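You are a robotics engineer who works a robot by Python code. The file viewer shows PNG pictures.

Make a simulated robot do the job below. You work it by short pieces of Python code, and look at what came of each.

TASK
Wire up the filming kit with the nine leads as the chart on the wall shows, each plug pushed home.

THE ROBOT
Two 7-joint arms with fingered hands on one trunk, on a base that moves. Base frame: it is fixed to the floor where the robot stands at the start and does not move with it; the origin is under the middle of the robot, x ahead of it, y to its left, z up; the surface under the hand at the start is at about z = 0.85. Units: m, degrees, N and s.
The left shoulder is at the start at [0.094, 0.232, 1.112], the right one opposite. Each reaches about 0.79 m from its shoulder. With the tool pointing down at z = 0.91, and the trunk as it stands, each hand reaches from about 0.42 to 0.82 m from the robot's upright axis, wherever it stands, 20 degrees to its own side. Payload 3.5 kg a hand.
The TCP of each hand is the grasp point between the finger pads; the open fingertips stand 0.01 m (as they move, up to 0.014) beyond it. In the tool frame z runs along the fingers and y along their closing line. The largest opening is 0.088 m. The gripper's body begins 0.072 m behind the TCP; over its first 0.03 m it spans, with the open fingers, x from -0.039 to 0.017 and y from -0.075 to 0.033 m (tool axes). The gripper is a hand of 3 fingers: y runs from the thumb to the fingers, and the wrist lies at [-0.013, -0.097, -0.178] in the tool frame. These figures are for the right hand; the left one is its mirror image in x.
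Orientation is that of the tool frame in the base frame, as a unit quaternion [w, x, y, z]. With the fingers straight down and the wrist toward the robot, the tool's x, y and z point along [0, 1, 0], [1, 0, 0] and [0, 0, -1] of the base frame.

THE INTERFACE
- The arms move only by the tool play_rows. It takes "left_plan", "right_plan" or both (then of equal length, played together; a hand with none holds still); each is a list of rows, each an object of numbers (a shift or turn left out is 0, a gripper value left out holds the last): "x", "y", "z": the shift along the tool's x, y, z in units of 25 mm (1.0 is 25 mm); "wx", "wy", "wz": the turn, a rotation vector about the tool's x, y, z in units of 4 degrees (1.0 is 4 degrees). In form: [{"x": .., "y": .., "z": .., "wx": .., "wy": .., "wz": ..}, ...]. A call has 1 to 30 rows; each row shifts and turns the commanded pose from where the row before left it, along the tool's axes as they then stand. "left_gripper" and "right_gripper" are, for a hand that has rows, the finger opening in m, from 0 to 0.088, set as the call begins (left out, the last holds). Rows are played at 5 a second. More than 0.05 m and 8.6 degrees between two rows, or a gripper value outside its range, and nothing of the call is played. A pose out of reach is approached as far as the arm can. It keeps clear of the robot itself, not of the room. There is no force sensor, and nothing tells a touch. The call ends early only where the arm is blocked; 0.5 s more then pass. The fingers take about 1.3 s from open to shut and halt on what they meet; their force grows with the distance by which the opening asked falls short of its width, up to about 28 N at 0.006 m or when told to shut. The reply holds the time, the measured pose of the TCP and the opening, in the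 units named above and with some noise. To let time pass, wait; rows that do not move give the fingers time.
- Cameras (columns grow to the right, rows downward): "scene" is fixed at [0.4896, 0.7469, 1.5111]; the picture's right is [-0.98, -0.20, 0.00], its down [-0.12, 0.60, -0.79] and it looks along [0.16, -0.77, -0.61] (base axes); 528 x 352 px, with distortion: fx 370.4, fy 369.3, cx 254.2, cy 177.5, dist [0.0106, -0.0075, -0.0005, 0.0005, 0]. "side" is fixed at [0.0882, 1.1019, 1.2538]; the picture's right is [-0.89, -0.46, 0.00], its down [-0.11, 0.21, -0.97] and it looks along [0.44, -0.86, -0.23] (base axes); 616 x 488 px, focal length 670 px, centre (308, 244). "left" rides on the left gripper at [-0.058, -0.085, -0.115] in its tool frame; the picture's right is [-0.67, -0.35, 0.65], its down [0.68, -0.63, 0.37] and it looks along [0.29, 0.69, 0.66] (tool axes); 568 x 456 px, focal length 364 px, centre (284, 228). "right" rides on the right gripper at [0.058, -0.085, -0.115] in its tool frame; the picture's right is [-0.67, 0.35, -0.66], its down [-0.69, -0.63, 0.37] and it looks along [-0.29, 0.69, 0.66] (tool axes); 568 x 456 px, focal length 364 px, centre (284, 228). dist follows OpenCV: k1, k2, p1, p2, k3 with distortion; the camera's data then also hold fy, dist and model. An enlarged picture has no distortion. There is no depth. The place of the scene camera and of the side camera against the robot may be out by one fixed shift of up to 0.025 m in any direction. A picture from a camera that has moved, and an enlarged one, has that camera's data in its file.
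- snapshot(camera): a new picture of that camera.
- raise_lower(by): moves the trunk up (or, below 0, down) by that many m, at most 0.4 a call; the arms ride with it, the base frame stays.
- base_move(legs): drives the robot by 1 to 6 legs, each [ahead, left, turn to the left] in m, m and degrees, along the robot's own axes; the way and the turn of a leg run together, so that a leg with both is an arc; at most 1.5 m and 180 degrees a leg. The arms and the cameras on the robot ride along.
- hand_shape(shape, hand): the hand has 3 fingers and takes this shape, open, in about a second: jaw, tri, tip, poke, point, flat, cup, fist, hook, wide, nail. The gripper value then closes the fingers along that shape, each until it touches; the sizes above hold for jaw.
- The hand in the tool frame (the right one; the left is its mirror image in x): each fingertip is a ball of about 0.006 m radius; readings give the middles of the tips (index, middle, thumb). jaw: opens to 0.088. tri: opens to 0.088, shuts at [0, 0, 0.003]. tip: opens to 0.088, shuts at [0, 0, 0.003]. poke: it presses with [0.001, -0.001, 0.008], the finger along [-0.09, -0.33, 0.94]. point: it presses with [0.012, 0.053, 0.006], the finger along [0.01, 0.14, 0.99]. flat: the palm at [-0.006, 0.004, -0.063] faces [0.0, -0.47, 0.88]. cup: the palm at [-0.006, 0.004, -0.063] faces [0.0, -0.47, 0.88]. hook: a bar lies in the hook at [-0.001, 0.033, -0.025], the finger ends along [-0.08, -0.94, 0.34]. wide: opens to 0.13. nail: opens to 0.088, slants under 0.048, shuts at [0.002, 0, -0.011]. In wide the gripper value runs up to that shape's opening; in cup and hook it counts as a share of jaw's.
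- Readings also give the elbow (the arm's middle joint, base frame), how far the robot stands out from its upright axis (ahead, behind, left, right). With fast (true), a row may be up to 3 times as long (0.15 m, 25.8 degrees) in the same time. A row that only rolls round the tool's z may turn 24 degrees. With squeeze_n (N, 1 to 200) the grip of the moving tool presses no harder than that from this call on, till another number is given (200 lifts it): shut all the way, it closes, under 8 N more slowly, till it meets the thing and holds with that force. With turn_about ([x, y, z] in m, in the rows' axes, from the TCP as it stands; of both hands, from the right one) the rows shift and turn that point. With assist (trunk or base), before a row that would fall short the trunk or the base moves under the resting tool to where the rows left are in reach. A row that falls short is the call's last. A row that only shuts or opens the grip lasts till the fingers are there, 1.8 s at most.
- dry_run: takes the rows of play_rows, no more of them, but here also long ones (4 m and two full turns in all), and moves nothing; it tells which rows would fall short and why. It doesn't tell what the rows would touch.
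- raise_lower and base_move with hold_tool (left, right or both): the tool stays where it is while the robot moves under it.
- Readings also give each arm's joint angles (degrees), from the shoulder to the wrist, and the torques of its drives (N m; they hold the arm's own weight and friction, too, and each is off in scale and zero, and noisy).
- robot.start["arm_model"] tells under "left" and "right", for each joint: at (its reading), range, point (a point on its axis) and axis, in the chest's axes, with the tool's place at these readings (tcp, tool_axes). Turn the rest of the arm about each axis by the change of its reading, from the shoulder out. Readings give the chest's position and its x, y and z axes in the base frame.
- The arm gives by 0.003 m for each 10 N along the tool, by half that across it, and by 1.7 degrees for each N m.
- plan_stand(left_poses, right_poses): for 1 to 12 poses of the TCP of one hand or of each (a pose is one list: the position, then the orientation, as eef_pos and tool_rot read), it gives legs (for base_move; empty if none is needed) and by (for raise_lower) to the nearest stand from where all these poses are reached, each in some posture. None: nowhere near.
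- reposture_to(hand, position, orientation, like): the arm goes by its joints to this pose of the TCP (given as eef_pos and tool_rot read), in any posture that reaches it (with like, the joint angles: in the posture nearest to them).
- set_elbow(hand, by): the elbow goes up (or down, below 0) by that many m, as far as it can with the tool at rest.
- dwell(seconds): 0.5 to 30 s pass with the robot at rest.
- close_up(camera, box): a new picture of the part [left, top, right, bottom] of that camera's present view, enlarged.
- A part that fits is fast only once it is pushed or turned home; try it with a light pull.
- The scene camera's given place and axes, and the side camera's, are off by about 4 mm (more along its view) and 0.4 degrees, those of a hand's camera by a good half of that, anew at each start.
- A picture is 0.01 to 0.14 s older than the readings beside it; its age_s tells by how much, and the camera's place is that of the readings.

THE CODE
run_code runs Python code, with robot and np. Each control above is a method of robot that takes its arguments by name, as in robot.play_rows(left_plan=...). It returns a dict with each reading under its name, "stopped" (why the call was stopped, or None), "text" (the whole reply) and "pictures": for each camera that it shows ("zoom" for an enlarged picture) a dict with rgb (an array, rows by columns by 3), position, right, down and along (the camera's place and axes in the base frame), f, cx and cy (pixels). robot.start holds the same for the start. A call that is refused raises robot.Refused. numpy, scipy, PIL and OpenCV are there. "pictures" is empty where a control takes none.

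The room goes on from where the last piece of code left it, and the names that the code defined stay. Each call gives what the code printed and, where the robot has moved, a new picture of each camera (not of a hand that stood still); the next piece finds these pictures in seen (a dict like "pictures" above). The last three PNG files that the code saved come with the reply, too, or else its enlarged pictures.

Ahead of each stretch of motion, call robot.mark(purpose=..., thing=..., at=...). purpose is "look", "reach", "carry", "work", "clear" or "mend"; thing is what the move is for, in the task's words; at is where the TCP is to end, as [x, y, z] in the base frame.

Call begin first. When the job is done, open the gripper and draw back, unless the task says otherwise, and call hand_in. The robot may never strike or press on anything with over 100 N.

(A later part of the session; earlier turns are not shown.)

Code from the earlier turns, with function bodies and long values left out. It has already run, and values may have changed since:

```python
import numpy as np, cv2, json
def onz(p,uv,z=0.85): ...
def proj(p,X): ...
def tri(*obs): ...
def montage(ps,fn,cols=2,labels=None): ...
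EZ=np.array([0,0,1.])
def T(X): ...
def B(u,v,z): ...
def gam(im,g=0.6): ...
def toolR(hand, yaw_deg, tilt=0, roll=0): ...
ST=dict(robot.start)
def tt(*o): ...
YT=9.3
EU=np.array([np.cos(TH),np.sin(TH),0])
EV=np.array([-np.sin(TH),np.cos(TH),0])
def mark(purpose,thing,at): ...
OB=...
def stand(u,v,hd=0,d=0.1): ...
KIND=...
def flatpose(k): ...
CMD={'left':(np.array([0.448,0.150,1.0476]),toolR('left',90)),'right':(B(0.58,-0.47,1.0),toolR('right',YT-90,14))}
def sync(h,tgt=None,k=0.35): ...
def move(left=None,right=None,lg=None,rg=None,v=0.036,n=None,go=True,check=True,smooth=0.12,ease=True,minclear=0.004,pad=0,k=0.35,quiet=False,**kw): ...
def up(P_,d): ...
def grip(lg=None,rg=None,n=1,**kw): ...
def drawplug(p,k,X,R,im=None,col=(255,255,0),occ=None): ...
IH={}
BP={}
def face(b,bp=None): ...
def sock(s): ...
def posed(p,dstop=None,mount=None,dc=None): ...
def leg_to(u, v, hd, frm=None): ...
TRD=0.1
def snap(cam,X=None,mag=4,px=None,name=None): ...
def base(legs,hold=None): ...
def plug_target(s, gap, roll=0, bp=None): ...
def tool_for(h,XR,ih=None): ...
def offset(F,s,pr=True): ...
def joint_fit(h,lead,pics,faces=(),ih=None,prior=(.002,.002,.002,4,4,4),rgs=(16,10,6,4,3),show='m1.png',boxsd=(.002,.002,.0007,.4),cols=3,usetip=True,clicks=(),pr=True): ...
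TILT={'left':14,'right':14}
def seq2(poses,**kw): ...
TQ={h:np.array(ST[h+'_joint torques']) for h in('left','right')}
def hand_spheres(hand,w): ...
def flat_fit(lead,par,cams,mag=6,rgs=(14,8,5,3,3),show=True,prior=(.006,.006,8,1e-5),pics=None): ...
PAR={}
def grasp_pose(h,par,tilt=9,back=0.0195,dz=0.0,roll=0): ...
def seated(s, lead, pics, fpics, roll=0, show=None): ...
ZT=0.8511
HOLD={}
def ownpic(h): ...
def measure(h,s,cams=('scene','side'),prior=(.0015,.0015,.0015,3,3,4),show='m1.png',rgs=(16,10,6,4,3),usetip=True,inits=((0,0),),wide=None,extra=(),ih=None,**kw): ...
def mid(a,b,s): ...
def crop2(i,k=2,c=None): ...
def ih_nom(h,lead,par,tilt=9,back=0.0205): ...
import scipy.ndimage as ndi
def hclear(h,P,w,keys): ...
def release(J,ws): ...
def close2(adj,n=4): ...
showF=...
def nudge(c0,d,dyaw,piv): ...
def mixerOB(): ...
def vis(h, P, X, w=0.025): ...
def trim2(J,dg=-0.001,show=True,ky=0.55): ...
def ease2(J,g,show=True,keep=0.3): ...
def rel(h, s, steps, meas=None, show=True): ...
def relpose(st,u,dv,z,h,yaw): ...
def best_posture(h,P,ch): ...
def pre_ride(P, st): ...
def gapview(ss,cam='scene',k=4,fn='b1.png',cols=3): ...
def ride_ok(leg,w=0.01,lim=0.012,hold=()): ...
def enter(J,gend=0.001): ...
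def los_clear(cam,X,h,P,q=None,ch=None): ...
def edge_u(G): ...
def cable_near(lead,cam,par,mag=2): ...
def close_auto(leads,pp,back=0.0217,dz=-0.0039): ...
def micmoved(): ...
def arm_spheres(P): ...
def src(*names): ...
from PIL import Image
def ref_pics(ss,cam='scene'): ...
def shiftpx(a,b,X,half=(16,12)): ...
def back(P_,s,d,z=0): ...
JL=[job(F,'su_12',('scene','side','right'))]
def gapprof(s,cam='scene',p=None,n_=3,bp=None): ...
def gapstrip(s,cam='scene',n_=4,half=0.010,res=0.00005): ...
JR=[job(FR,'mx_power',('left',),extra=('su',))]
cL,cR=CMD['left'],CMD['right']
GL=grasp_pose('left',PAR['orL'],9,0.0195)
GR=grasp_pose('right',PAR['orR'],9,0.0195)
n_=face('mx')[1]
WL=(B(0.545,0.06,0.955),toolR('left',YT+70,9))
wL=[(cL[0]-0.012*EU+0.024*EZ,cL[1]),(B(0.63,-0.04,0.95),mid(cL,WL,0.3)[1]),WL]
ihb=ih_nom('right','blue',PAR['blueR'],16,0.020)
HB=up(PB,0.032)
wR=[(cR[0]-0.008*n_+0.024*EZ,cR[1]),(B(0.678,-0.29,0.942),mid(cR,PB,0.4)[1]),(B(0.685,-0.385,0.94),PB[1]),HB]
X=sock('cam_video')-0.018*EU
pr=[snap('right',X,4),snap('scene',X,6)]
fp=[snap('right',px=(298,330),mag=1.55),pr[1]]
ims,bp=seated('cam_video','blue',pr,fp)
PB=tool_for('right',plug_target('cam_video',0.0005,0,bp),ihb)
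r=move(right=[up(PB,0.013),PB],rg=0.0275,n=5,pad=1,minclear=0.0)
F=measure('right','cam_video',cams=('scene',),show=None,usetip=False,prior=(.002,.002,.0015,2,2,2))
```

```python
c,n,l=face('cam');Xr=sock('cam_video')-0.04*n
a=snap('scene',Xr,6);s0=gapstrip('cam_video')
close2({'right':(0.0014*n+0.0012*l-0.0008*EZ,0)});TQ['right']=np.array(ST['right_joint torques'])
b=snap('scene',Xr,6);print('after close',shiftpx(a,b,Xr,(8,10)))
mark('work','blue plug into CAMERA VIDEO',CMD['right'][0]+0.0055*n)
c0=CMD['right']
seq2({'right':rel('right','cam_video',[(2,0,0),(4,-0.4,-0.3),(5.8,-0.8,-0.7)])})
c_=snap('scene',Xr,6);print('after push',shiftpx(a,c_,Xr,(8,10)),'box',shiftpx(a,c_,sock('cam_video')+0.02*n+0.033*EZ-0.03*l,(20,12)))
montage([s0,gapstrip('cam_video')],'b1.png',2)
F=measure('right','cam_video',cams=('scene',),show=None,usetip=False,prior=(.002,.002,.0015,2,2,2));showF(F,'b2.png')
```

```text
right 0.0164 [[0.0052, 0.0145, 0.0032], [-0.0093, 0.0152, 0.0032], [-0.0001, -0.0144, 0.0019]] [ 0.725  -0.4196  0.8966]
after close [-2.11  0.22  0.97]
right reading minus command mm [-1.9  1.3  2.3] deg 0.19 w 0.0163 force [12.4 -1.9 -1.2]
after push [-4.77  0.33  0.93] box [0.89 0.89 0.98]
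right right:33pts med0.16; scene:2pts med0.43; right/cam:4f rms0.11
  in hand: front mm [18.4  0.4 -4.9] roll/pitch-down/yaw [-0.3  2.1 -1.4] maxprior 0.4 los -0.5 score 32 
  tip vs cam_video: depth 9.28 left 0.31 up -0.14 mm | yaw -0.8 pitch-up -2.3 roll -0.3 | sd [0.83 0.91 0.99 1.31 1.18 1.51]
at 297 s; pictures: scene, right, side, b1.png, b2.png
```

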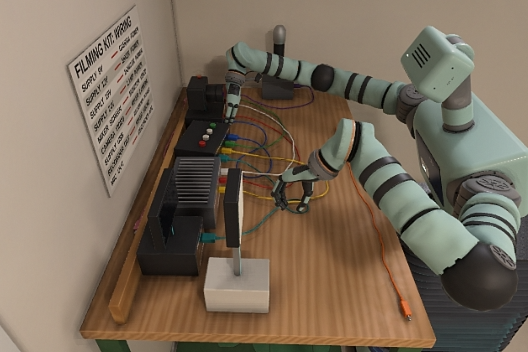

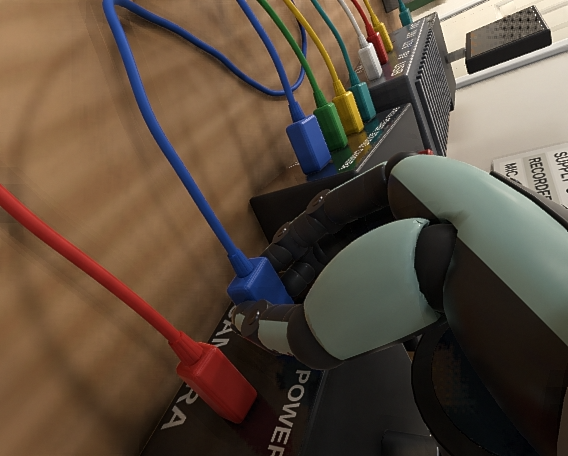

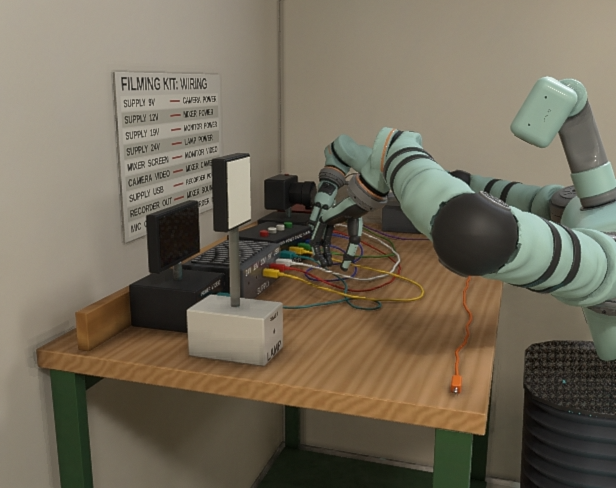

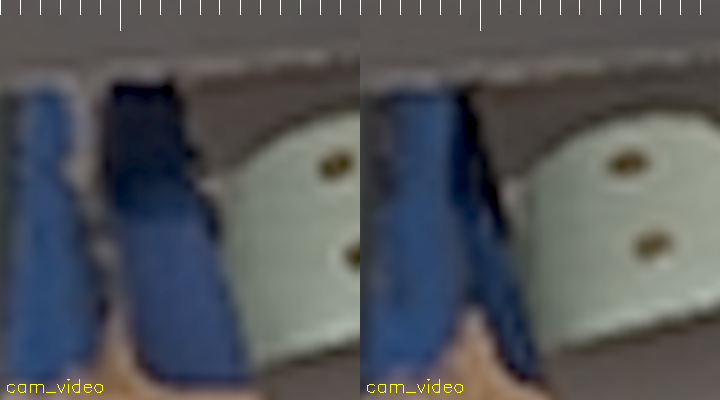

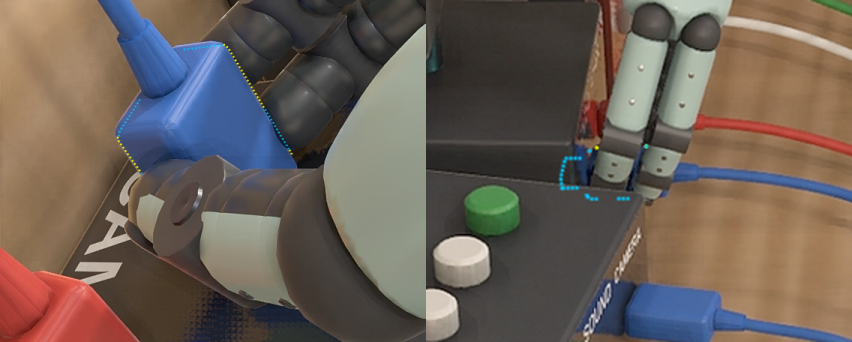

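```python
c,n,l=face('cam')
seq2({'right':[(c0[0]+0.003*n-0.0003*l-0.0003*EZ,c0[1]),(c0[0]+0.0008*n,c0[1])]})
mark('clear','blue plug in CAMERA VIDEO',CMD['right'][0])
grip(rg=0.027);HOLD['right']=None;sync('right')
F=measure('right','cam_video',cams=('scene',),show=None,usetip=False,prior=(.002,.002,.0015,2,2,2)) if False else None
G=joint_fit('right','blue',[ownpic('right'),snap('scene',sock('cam_video')-0.018*n,6)],[(snap('right',px=(298,330),mag=1.55),'cam')],prior=(.002,.002,.0015,2,2,2),usetip=False,show=None);offset(G,'cam_video')
montage([gapstrip('cam_video'),gapstrip('su_12'),gapstrip('su_12','side'),gapstrip('su_9','side')],'b1.png',4)
p=snap('left',sock('su_12')-0.02*EU-0.015*EV,3.5);p2=snap('right',sock('su_12')-0.02*EU-0.04*EV,6);montage([gam(p['rgb']),gam(p2['rgb'])],'b2.png',2)
```

```text
right reading minus command mm [0.8 1.  0.4] deg 0.14 w 0.0169 force [ 1.6  0.7 -1.8]
right w 0.0271 [[0.0053, 0.0194, 0.0029], [-0.0097, 0.0193, 0.0028], [0.0002, -0.0199, 0.0033]] at [ 0.724  -0.4177  0.8936] vs cmd mm [ 0.1  1.5 -1.6]
right right:68pts med0.22; scene:4pts med0.08; right/cam:3f rms0.12
  in hand: front mm [19.7 -0.5 -3.8] roll/pitch-down/yaw [-1.3  1.   0.1] maxprior 0.5 los -1.0 score 64
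  tip vs cam_video: depth 9.03 left 0.76 up -0.43 mm | yaw 0.4 pitch-up -1.1 roll -1.4 | sd [0.8  0.7  0.85 0.69 0.59 0.81]
at 299 s; pictures: scene, right, side, b1.png, b2.png
```

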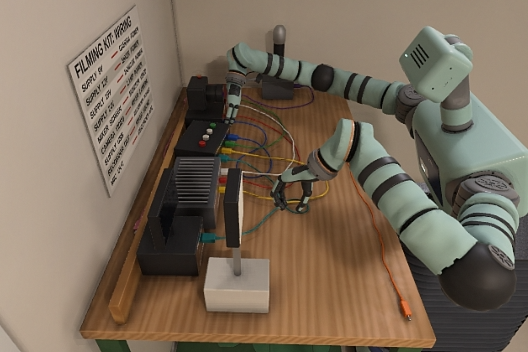

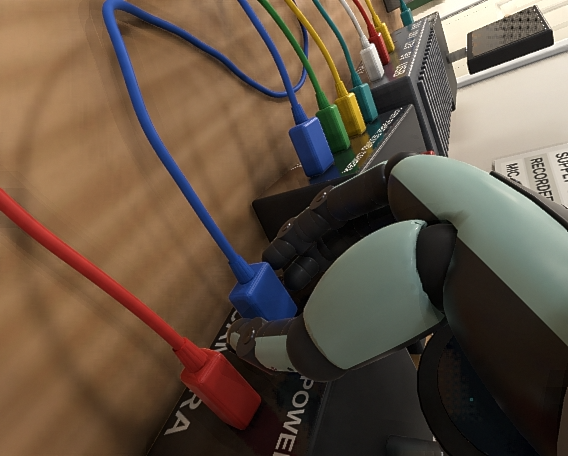

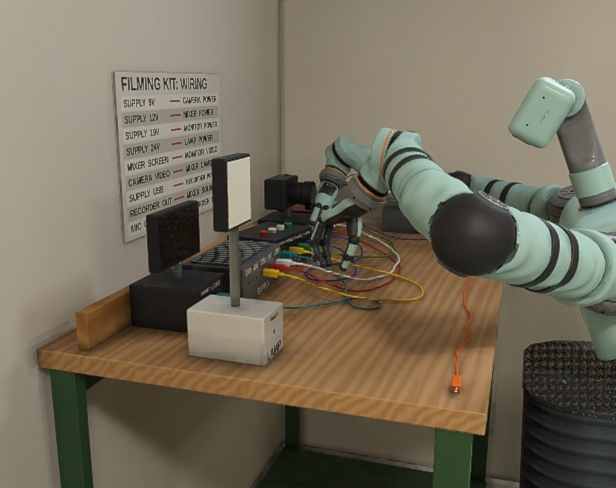

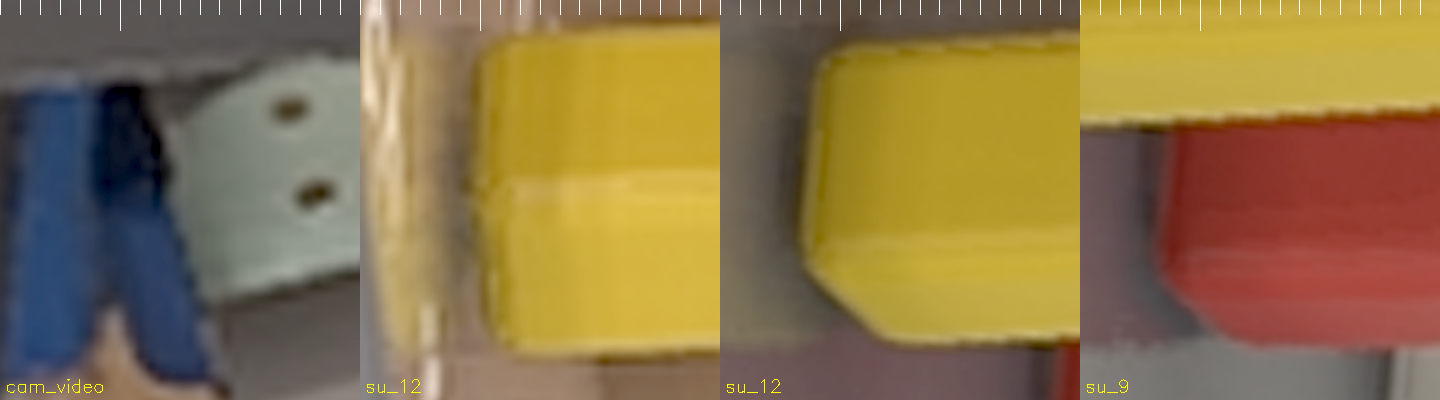

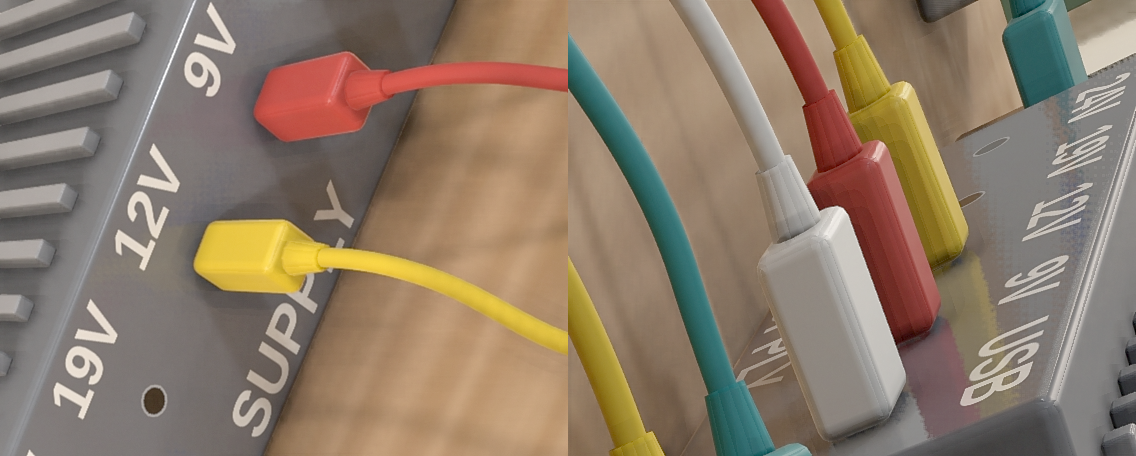

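```python
montage([gapstrip(s,'right',4,0.011,0.00004) for s in('su_12','su_9','su_usb')],'b1.png',3)
for s,lead in(('su_12','yellow'),('su_9','red'),('su_usb','white')):
    X=sock(s)-0.018*EU;pr=[snap('right',X,6),snap('left',X,5),snap('scene',X,6),snap('side',X,6)]
    seated(s,lead,pr,pr+[snap('left',sock('su_19'),2.5)])
```

```text
su_12/yellow: gap 0.24 +- 0.14 mm, roll -3, pts [20, 33, 22, 55] face [12, 9, 3, 8, 15] box [ 0.722  -0.0689  0.8909  1.7678]
su_9/red: gap -0.27 +- 0.13 mm, roll 3, pts [35, 43, 24, 38] face [12, 4, 3, 8, 15] box [ 0.7221 -0.0691  0.8909  1.7508]
su_usb/white: gap -0.24 +- 0.16 mm, roll 0, pts [40, 0, 15, 23] face [7, 2, 2, 8, 15] box [ 0.7224 -0.0689  0.891   1.7118]
at 299 s; pictures: b1.png
```

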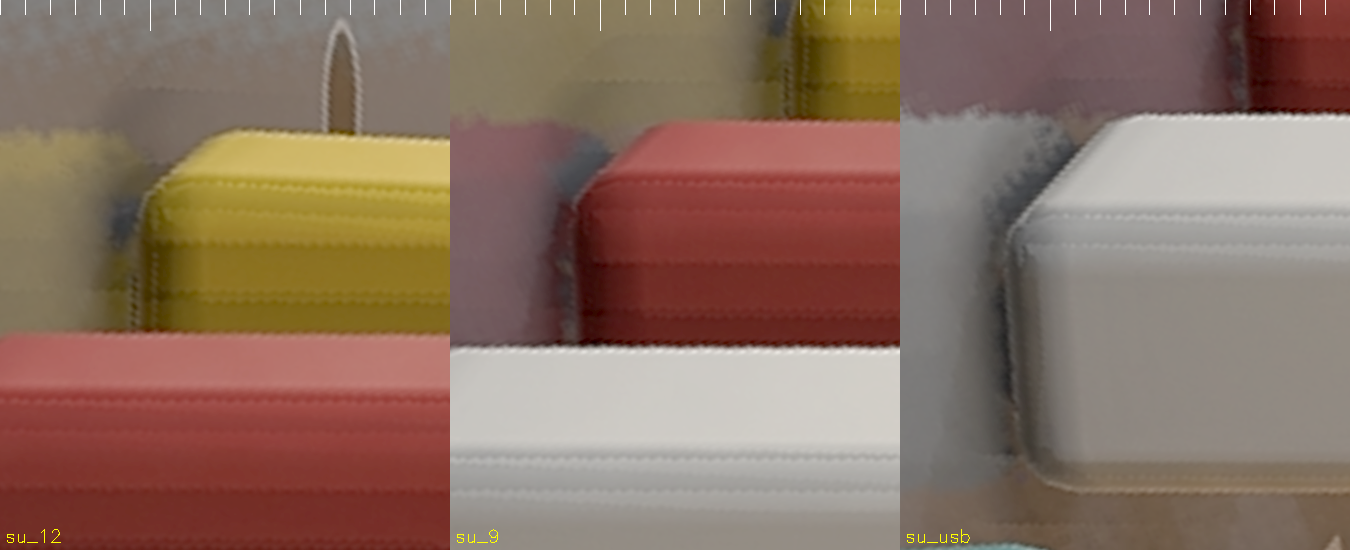

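```python
st=(-0.205,-0.09,0.0)
GL=grasp_pose('left',PAR['orL'],9,0.0195);GR=grasp_pose('right',PAR['orR'],9,0.0195)
HL=pre_ride(up(GL,0.075),st);HR=pre_ride(up(GR,0.06),st);print(T(HL[0]),T(HR[0]))
cL,cR=CMD['left'],CMD['right']
wL=[HL];wR=[up(cR,0.026),(B(0.675,-0.425,0.94),mid(cR,HR,0.25)[1]),(B(0.615,-0.455,0.935),mid(cR,HR,0.72)[1]),HR]
mark('reach','orange lead plugs',GL[0])
r=move(left=wL,right=wR,lg=0.026,minclear=0.0)
if r:
    leg=leg_to(*st)
    if ride_ok(leg,0.026): base([leg])
    ims=[]
    for h,nm in(('left','orL'),('right','orR')):
        PAR[nm],im=flat_fit('orange',PAR[nm],[h,'scene'],prior=(.003,.004,4,1e-5));ims+=[im[0],crop2(im[1],2)]
    montage([cv2.resize(i,(426,342),interpolation=cv2.INTER_AREA) for i in ims],'b2.png',4)
```

```text
[0.5526 0.1575 0.9347] [ 0.584  -0.4747  0.9199]
left: hand (0.0185, 'lamp', 1, 17) arm (0.1215, 'table', 1, 0) joint margin (20, 4, 0) ikerr 0.0001 end [111.  97. -68. 123. 107. -98.  85.] sw -87
right: hand (0.0026, 'plug_cam_video', 24, 0) arm (0.0695, 'lens2', 12, 0) joint margin (22, 5, 2) ikerr 0.0001 end [ 98.  96. -59. 116. 103. -90.  69.] sw 90
17 rows; ['every row is in reach']
left at [0.5526 0.1586 0.9346] err mm [-0.   1.  -0.1] deg 0.22 w 0.0239 q [110.3, 97.7, -67.3, 124.0, 107.5, -98.1, 84.8] elbow [0.2606 0.3502 1.0735]
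right at [ 0.5833 -0.4752  0.9218] err mm [-0.7 -0.5  1.9] deg 0.19 w 0.0276 q [97.4, 96.3, -57.3, 116.7, 103.6, -90.0, 69.1] elbow [ 0.2662 -0.6584  1.0548]
 base: left hand (0.0183, 'lamp', 1) arm (0.1232, 'table', 0) margin (20, 4) ikerr 0.0000 [111.  98. -67. 124. 108. -98.  85.] sw -87 end [0.3309 0.2202 0.9347]
 base: right hand (0.0904, 'plug_cam_power', 14) arm (0.0738, 'sidewall', 5) margin (27, 4) ikerr 0.0000 [ 98.  96. -57. 117. 103. -90.  69.] sw 90 end [ 0.3642 -0.4125  0.9206]

stand [-0.2033 -0.0896  0.2   ] stands out [0.624, 0.254, 0.571, 0.575]
orange [ 0.3295  0.2513 93.0583] [98, 39]
orange [  0.366   -0.4433 -86.638 ] [106, 27]
at 306 s; pictures: scene, right, left, side, b2.png
```

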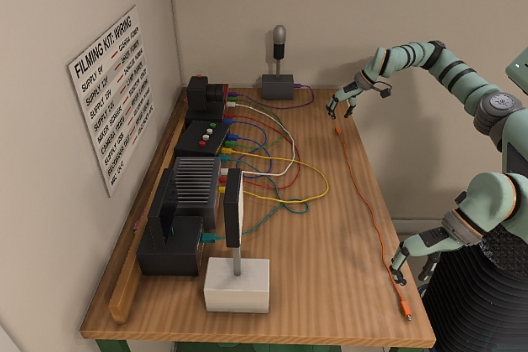

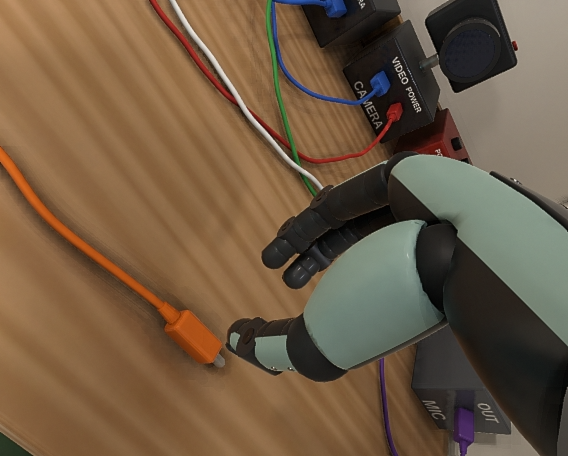

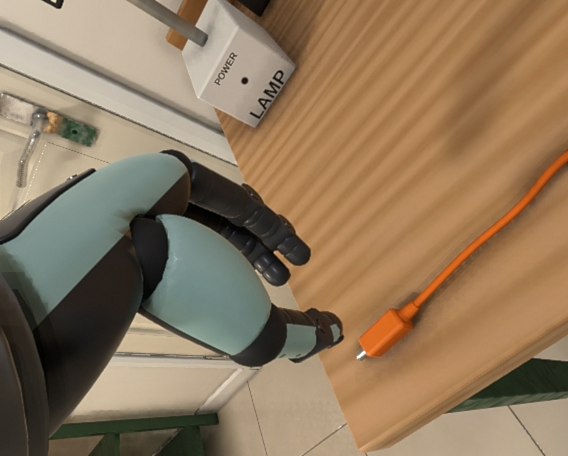

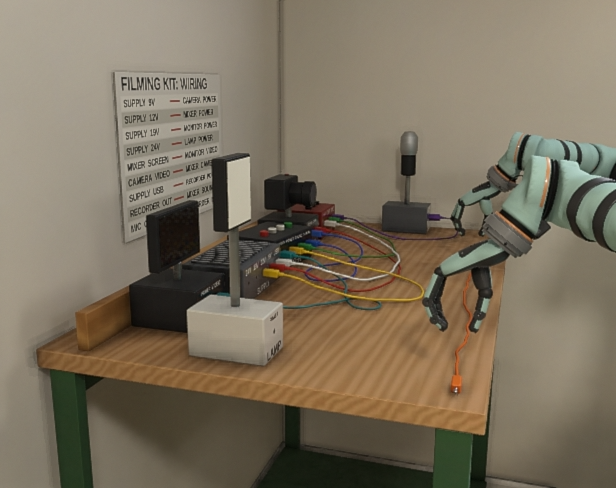

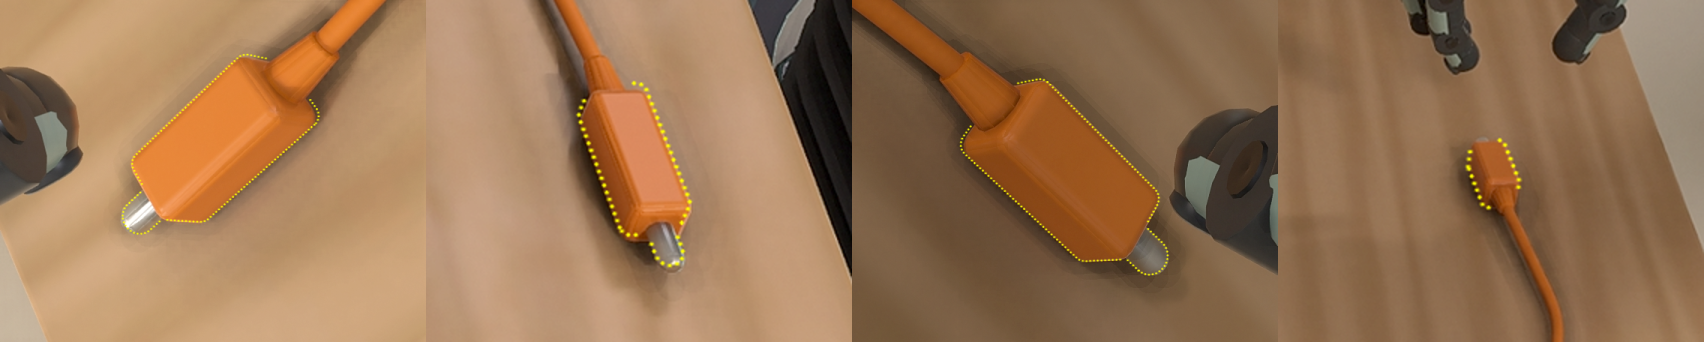

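```python
ims=[]
for v in(0.03,-0.2,-0.42,-0.65):
    p=snap('scene',B(0.915,v,0.865),6);im=gam(p['rgb'],0.55).copy();q=posed(p)
    for u,z,col in((0.889,0.911,(0,255,0)),(0.955,0.851,(0,200,255)),(0.865,0.911,(0,255,0))):
        for vv in np.arange(-0.76,0.28,0.02):
            uv=proj(q,B(u,vv,z));cv2.circle(im,(int(uv[0]),int(uv[1])),1,col,-1)
    cv2.putText(im,str(v),(5,15),0,0.5,(255,255,0),1);ims.append(cv2.resize(im,None,fx=1.5,fy=1.5,interpolation=cv2.INTER_CUBIC))
montage(ims,'b1.png',2)
p=snap('side',B(0.915,0.15,0.88),4);Image.fromarray(gam(p['rgb'])).save('b2.png')
```

```text
at 306 s; pictures: b1.png, b2.png
```

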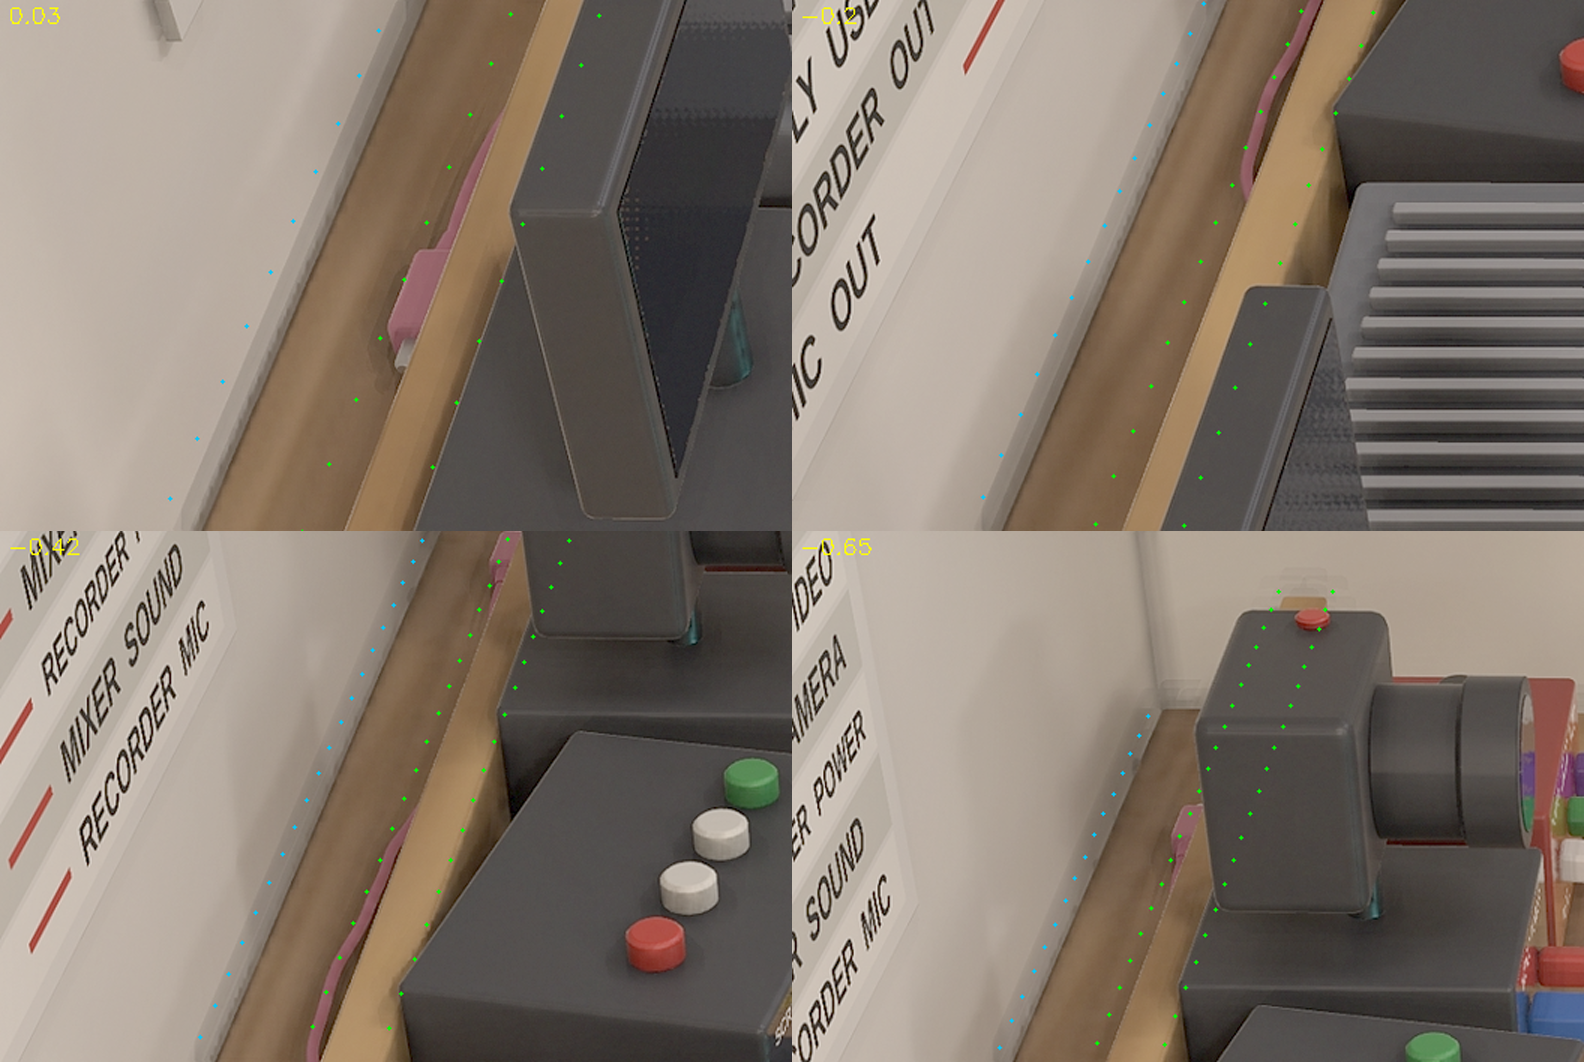

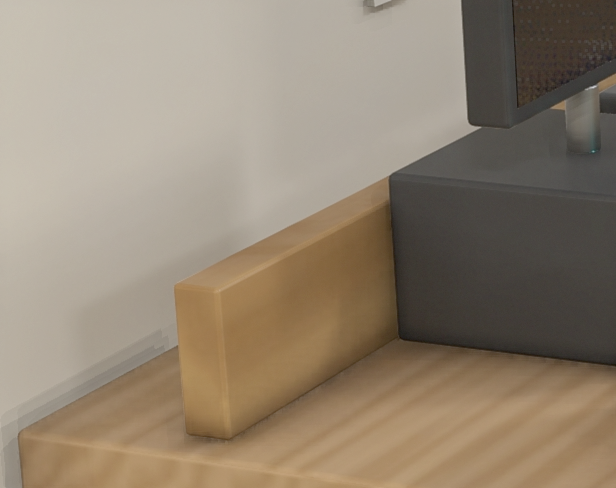

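```python
X=B(0.905,0.27,0.885)
pA=snap('scene',X,6);pB=snap('side',X,6)
def grid2(p,k=2,step=20):
    im=cv2.resize(gam(p['rgb']),None,fx=k,fy=k,interpolation=cv2.INTER_CUBIC)
    for x in range(0,p['rgb'].shape[1],step):
        cv2.line(im,(x*k,0),(x*k,8),(255,255,0),1)
        if x%(2*step)==0: cv2.putText(im,str(x),(x*k-10,22),0,0.4,(255,255,0),1)
    for y in range(0,p['rgb'].shape[0],step):
        cv2.line(im,(0,y*k),(8,y*k),(255,255,0),1)
        if y%(2*step)==0: cv2.putText(im,str(y),(10,y*k+4),0,0.4,(255,255,0),1)
    return im
Image.fromarray(grid2(pA)).save('b1.png');Image.fromarray(grid2(pB)).save('b2.png')
```

```text
at 306 s; pictures: b1.png, b2.png
```

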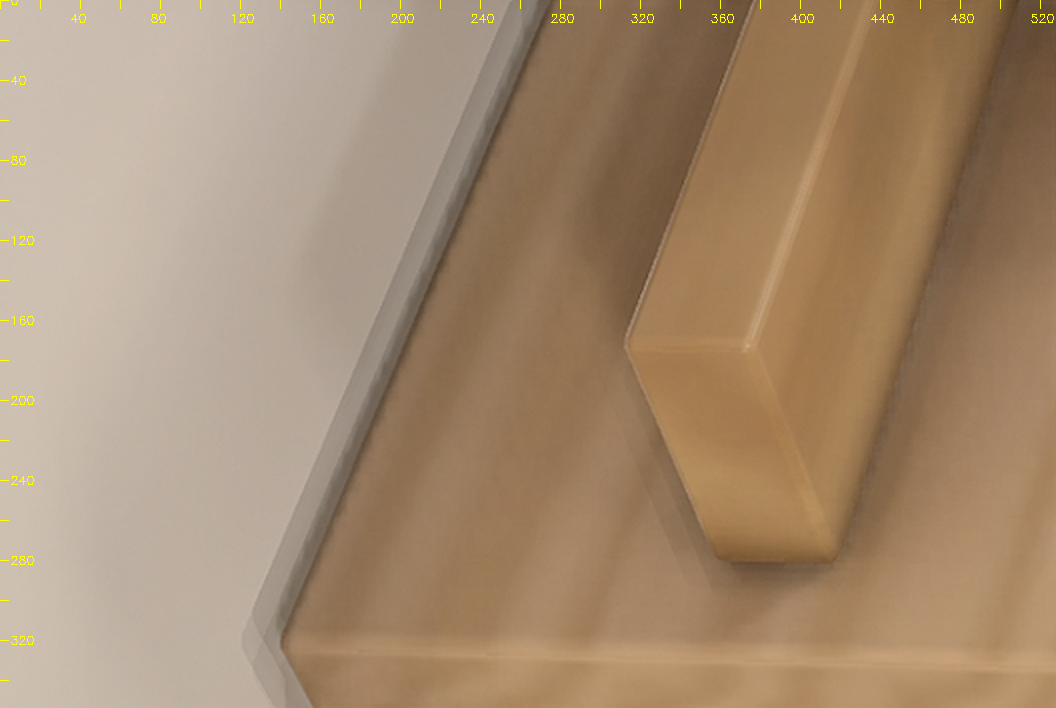

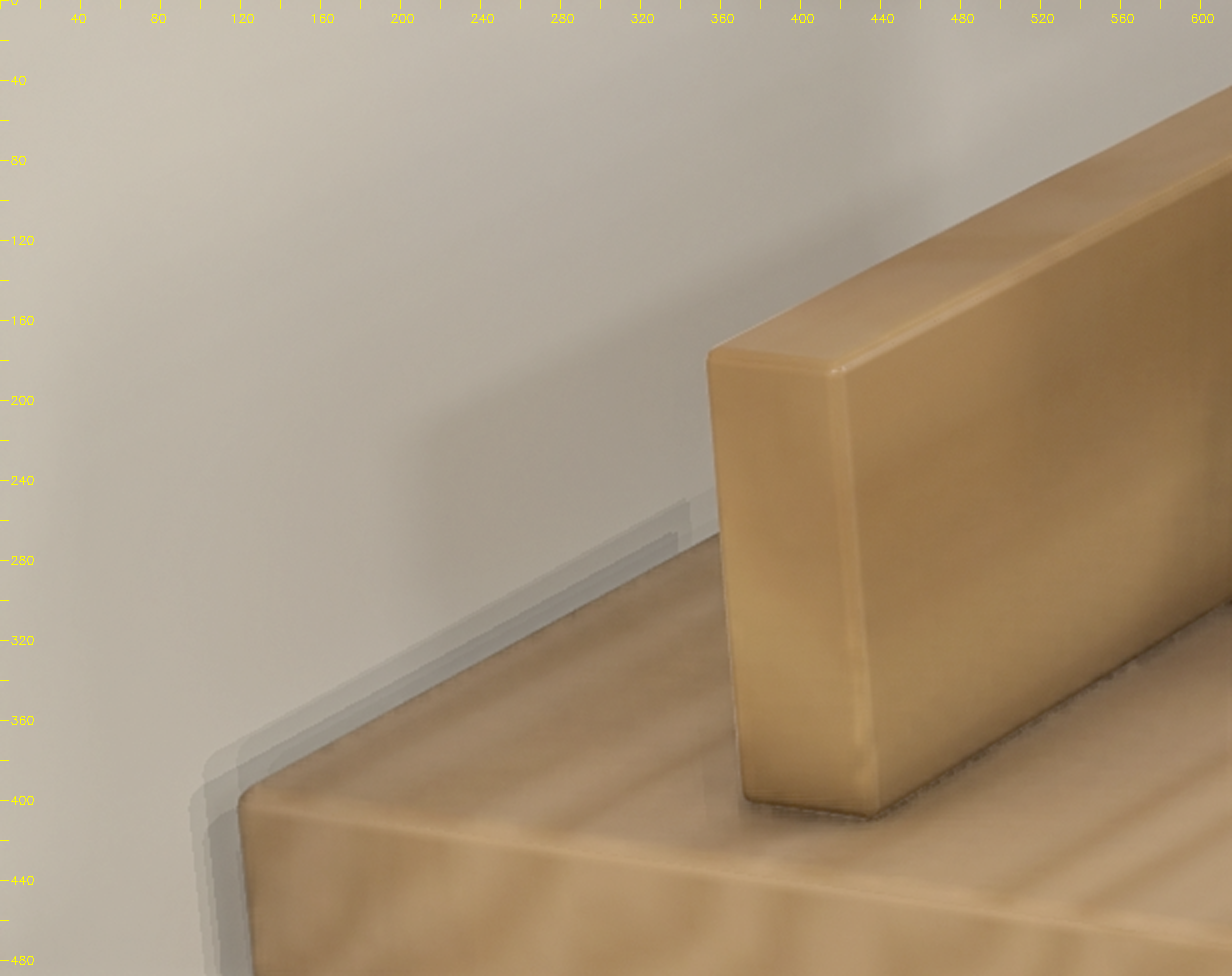

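```python
qA,qB=posed(pA),posed(pB)
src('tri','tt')
for nm,a,b in(('rail top back',(312,172),(353,177)),('rail top front',(375,174),(421,185)),('rail bot front',(417,282),(438,409)),('rail bot back',(359,281),(371,401)),('table corner',(140,323),(119,399))):
    print(nm,tt((qA,a),(qB,b)))
X=B(0.95,0.045,0.955);pC=snap('scene',X,6);pD=snap('side',X,6)
X=B(0.95,0.045,1.26);pE=snap('scene',X,6);pF=snap('side',X,6)
def cgrid(p,c=None,k=5,r=(50,40)):
    c=c or (p['rgb'].shape[1]//2,p['rgb'].shape[0]//2);im=gam(p['rgb'])[c[1]-r[1]:c[1]+r[1],c[0]-r[0]:c[0]+r[0]];im=cv2.resize(im,None,fx=k,fy=k,interpolation=cv2.INTER_CUBIC)
    for x in range(c[0]-r[0],c[0]+r[0]):
        if x%10==0: X_=int((x-c[0]+r[0]+.5)*k);cv2.line(im,(X_,0),(X_,8),(255,0,0),1);cv2.putText(im,str(x),(X_-12,20),0,0.35,(255,0,0),1)
    for y in range(c[1]-r[1],c[1]+r[1]):
        if y%10==0: Y_=int((y-c[1]+r[1]+.5)*k);cv2.line(im,(0,Y_),(8,Y_),(255,0,0),1);cv2.putText(im,str(y),(10,Y_+4),0,0.35,(255,0,0),1)
    return im
montage([cgrid(p,r=(70,56),k=4) for p in(pC,pD,pE,pF)],'b1.png',2)
```

```text
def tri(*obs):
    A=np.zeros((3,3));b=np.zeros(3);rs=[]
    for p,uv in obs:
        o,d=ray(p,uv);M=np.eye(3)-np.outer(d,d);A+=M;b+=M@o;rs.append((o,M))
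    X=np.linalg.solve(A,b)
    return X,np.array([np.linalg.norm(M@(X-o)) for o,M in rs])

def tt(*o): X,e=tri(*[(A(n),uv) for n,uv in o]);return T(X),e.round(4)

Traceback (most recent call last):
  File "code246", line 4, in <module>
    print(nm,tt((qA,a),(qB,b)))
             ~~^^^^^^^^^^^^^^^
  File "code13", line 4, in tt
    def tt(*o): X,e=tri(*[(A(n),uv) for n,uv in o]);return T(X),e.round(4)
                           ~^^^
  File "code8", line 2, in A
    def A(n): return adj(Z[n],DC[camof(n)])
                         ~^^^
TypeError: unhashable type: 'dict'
at 306 s; pictures: none, as the robot has not moved
```

```python
def t3(*o): X,e=tri(*o);return T(X).round(4),e.round(4)
for nm,a,b in(('rail top back',(312,172),(353,177)),('rail top front',(375,174),(421,185)),('rail bot front',(417,282),(438,409)),('rail bot back',(359,281),(371,401)),('table corner',(140,323),(119,399))):
    print(nm,t3((qA,a),(qB,b)))
X=B(0.95,0.045,0.955);pC=snap('scene',X,6);pD=snap('side',X,6)
X=B(0.95,0.045,1.26);pE=snap('scene',X,6);pF=snap('side',X,6)
def cgrid(p,c=None,k=5,r=(50,40)):
    c=c or (p['rgb'].shape[1]//2,p['rgb'].shape[0]//2);im=gam(p['rgb'])[c[1]-r[1]:c[1]+r[1],c[0]-r[0]:c[0]+r[0]];im=cv2.resize(im,None,fx=k,fy=k,interpolation=cv2.INTER_CUBIC)
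    for x in range(c[0]-r[0],c[0]+r[0]):
        if x%10==0: X_=int((x-c[0]+r[0]+.5)*k);cv2.line(im,(X_,0),(X_,8),(255,0,0),1);cv2.putText(im,str(x),(X_-12,20),0,0.35,(255,0,0),1)
    for y in range(c[1]-r[1],c[1]+r[1]):
        if y%10==0: Y_=int((y-c[1]+r[1]+.5)*k);cv2.line(im,(0,Y_),(8,Y_),(255,0,0),1);cv2.putText(im,str(y),(10,Y_+4),0,0.35,(255,0,0),1)
    return im
montage([cgrid(p,r=(100,80),k=3) for p in(pC,pD,pE,pF)],'b1.png',2)
```

```text
rail top back (array([0.8789, 0.2838, 0.9103]), array([0., 0.]))
rail top front (array([0.8598, 0.2836, 0.9102]), array([0.0003, 0.0003]))
rail bot front (array([0.8599, 0.2838, 0.8519]), array([0.0003, 0.0003]))
rail bot back (array([0.8785, 0.2844, 0.8518]), array([0.0002, 0.0002]))
table corner (array([0.9422, 0.2992, 0.8499]), array([0.0001, 0.0001]))
at 306 s; pictures: b1.png
```

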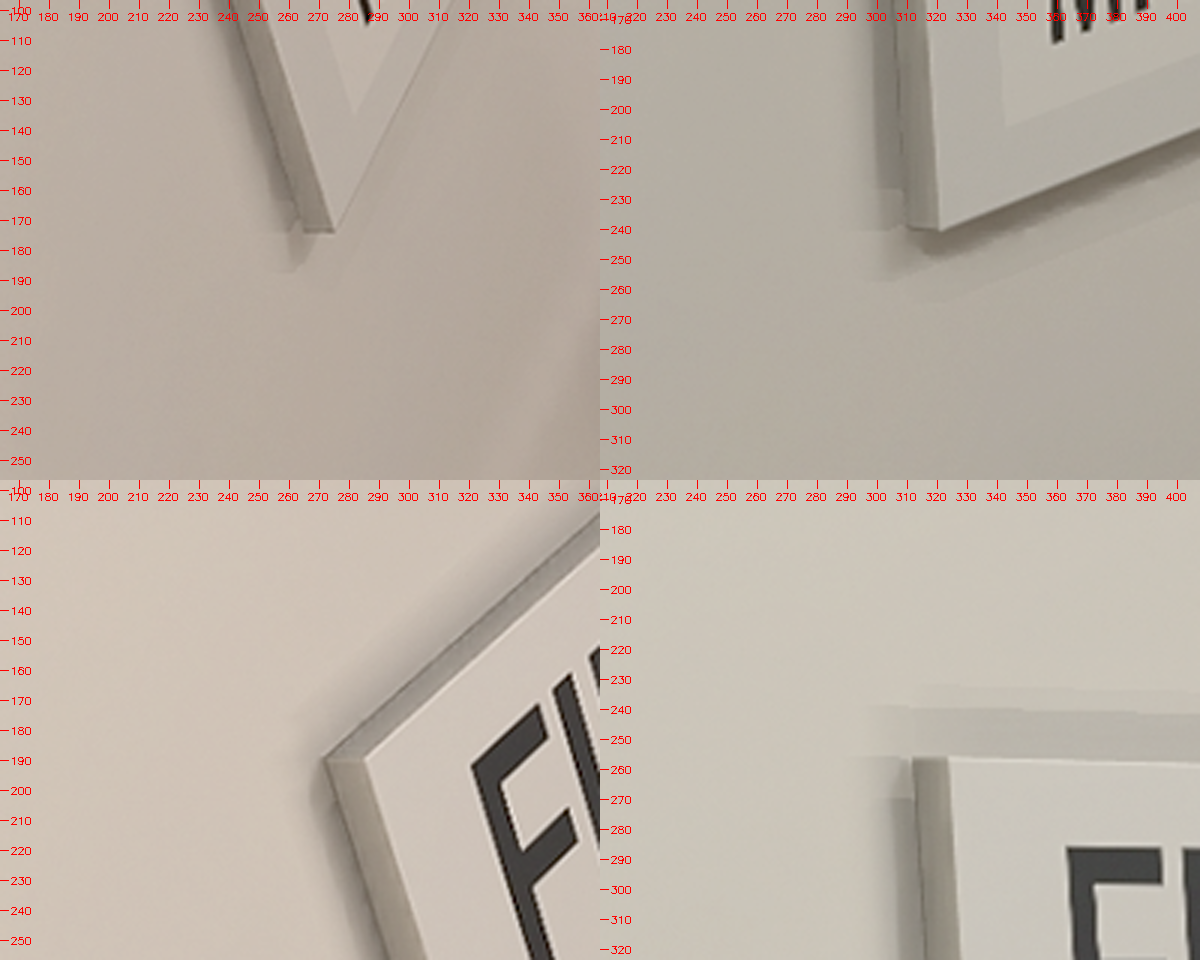

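```python
Q_=[posed(p) for p in(pC,pD,pE,pF)]
print('chart BL front',t3((Q_[0],(275,174)),(Q_[1],(321.5,240))),'back',t3((Q_[0],(264.5,174)),(Q_[1],(310,239))))
print('chart TL front',t3((Q_[2],(285,189.5)),(Q_[3],(323.5,256))),'back',t3((Q_[2],(272,189)),(Q_[3],(312,256))))
p=snap('scene',B(0.912,0.03,0.86),6);q=posed(p)
Image.fromarray(cgrid(p,(278,195),7,(60,70))).save('b1.png')
# rail's back top edge along its length, from the scene camera
for v in(0.1,0.03,-0.1,-0.25,-0.4):
    pp_=snap('scene',B(0.88,v,0.911),6);qq=posed(pp_);us=np.arange(0.87,0.895,0.0002);uv=proj(qq,np.array([B(u,v,0.911) for u in us]));g=ndi.map_coordinates(pp_['rgb'][...,0].astype(float),[uv[:,1],uv[:,0]],order=1)
    print(v,round(us[np.argmin(np.gradient(ndi.gaussian_filter1d(g,2)))],4))
```

```text
chart BL front (array([0.9454, 0.045 , 0.9566]), array([0.0001, 0.0001])) back (array([0.9492, 0.0452, 0.9566]), array([0., 0.]))
chart TL front (array([0.9446, 0.0458, 1.2567]), array([0.0001, 0.0001])) back (array([0.9485, 0.0456, 1.2567]), array([0.0001, 0.0001]))
0.1 0.8804
0.03 0.8832
-0.1 0.882
-0.25 0.883
-0.4 0.8842
at 306 s; pictures: b1.png
```

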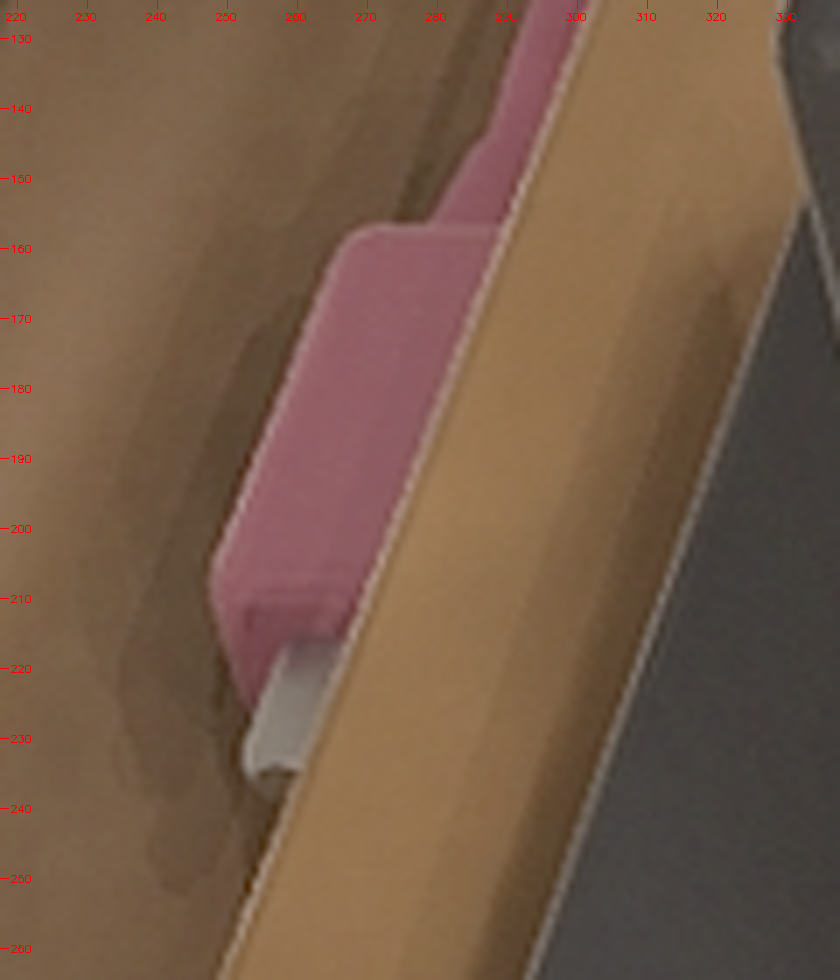

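```python
a=T(onz(q,(247.5,209.5),ZT+0.012));b=T(onz(q,(268,156.5),ZT+0.012));print(a,b)
PAR['pinkL']=np.array([a[0]-0.0058,a[1],90.5]);im=drawplug(q,KIND['dc'],*flatpose(KIND['dc'])(list(PAR['pinkL'])+[0]));Image.fromarray(cv2.resize(im[110:270,200:340],None,fx=4,fy=4,interpolation=cv2.INTER_CUBIC)).save('b1.png')
print(PAR['pinkL'])
OB['rail']=(0.861,0.8815,-0.76,0.284,0.85,0.911);OB['wall']=(0.949,2,-2,2,0,3);OB['chart']=(0.945,1,-0.37,0.046,0.956,1.257)
for w in(0.0,0.012,0.024):
    S_=hand_spheres('left',w);print(w,[(round(z,3),round((S_[m,1]-S_[m,3]).min(),4),round((S_[m,1]+S_[m,3]).max(),4)) for z in(0,-0.01,-0.02,-0.03,-0.04,-0.05,-0.06,-0.07,-0.08) for m in[abs(S_[:,2]-z)<0.007] if m.any()])
```

```text
[0.9117 0.0509 0.8631] [0.912  0.0215 0.8631]
[ 0.9059  0.0509 90.5   ]
0.0 [(0, np.float64(-0.0168), np.float64(0.018)), (-0.01, np.float64(-0.0214), np.float64(0.0283)), (-0.02, np.float64(-0.0303), np.float64(0.0324)), (-0.03, np.float64(-0.0347), np.float64(0.0365)), (-0.04, np.float64(-0.041), np.float64(0.0361)), (-0.05, np.float64(-0.041), np.float64(0.0357)), (-0.06, np.float64(-0.043), np.float64(0.0354)), (-0.07, np.float64(-0.045), np.float64(0.035)), (-0.08, np.float64(-0.045), np.float64(0.032))]
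0.012 [(0, np.float64(-0.0219), np.float64(0.0236)), (-0.01, np.float64(-0.0256), np.float64(0.033)), (-0.02, np.float64(-0.0327), np.float64(0.0365)), (-0.03, np.float64(-0.0362), np.float64(0.04)), (-0.04, np.float64(-0.0417), np.float64(0.0388)), (-0.05, np.float64(-0.0417), np.float64(0.0375)), (-0.06, np.float64(-0.0433), np.float64(0.0363)), (-0.07, np.float64(-0.045), np.float64(0.035)), (-0.08, np.float64(-0.045), np.float64(0.032))]
0.024 [(0, np.float64(-0.027), np.float64(0.0293)), (-0.01, np.float64(-0.0298), np.float64(0.0348)), (-0.02, np.float64(-0.0352), np.float64(0.0407)), (-0.03, np.float64(-0.0378), np.float64(0.0436)), (-0.04, np.float64(-0.0424), np.float64(0.0414)), (-0.05, np.float64(-0.0424), np.float64(0.0393)), (-0.06, np.float64(-0.0437), np.float64(0.0371)), (-0.07, np.float64(-0.045), np.float64(0.035)), (-0.08, np.float64(-0.045), np.float64(0.032))]
at 306 s; pictures: b1.png
```

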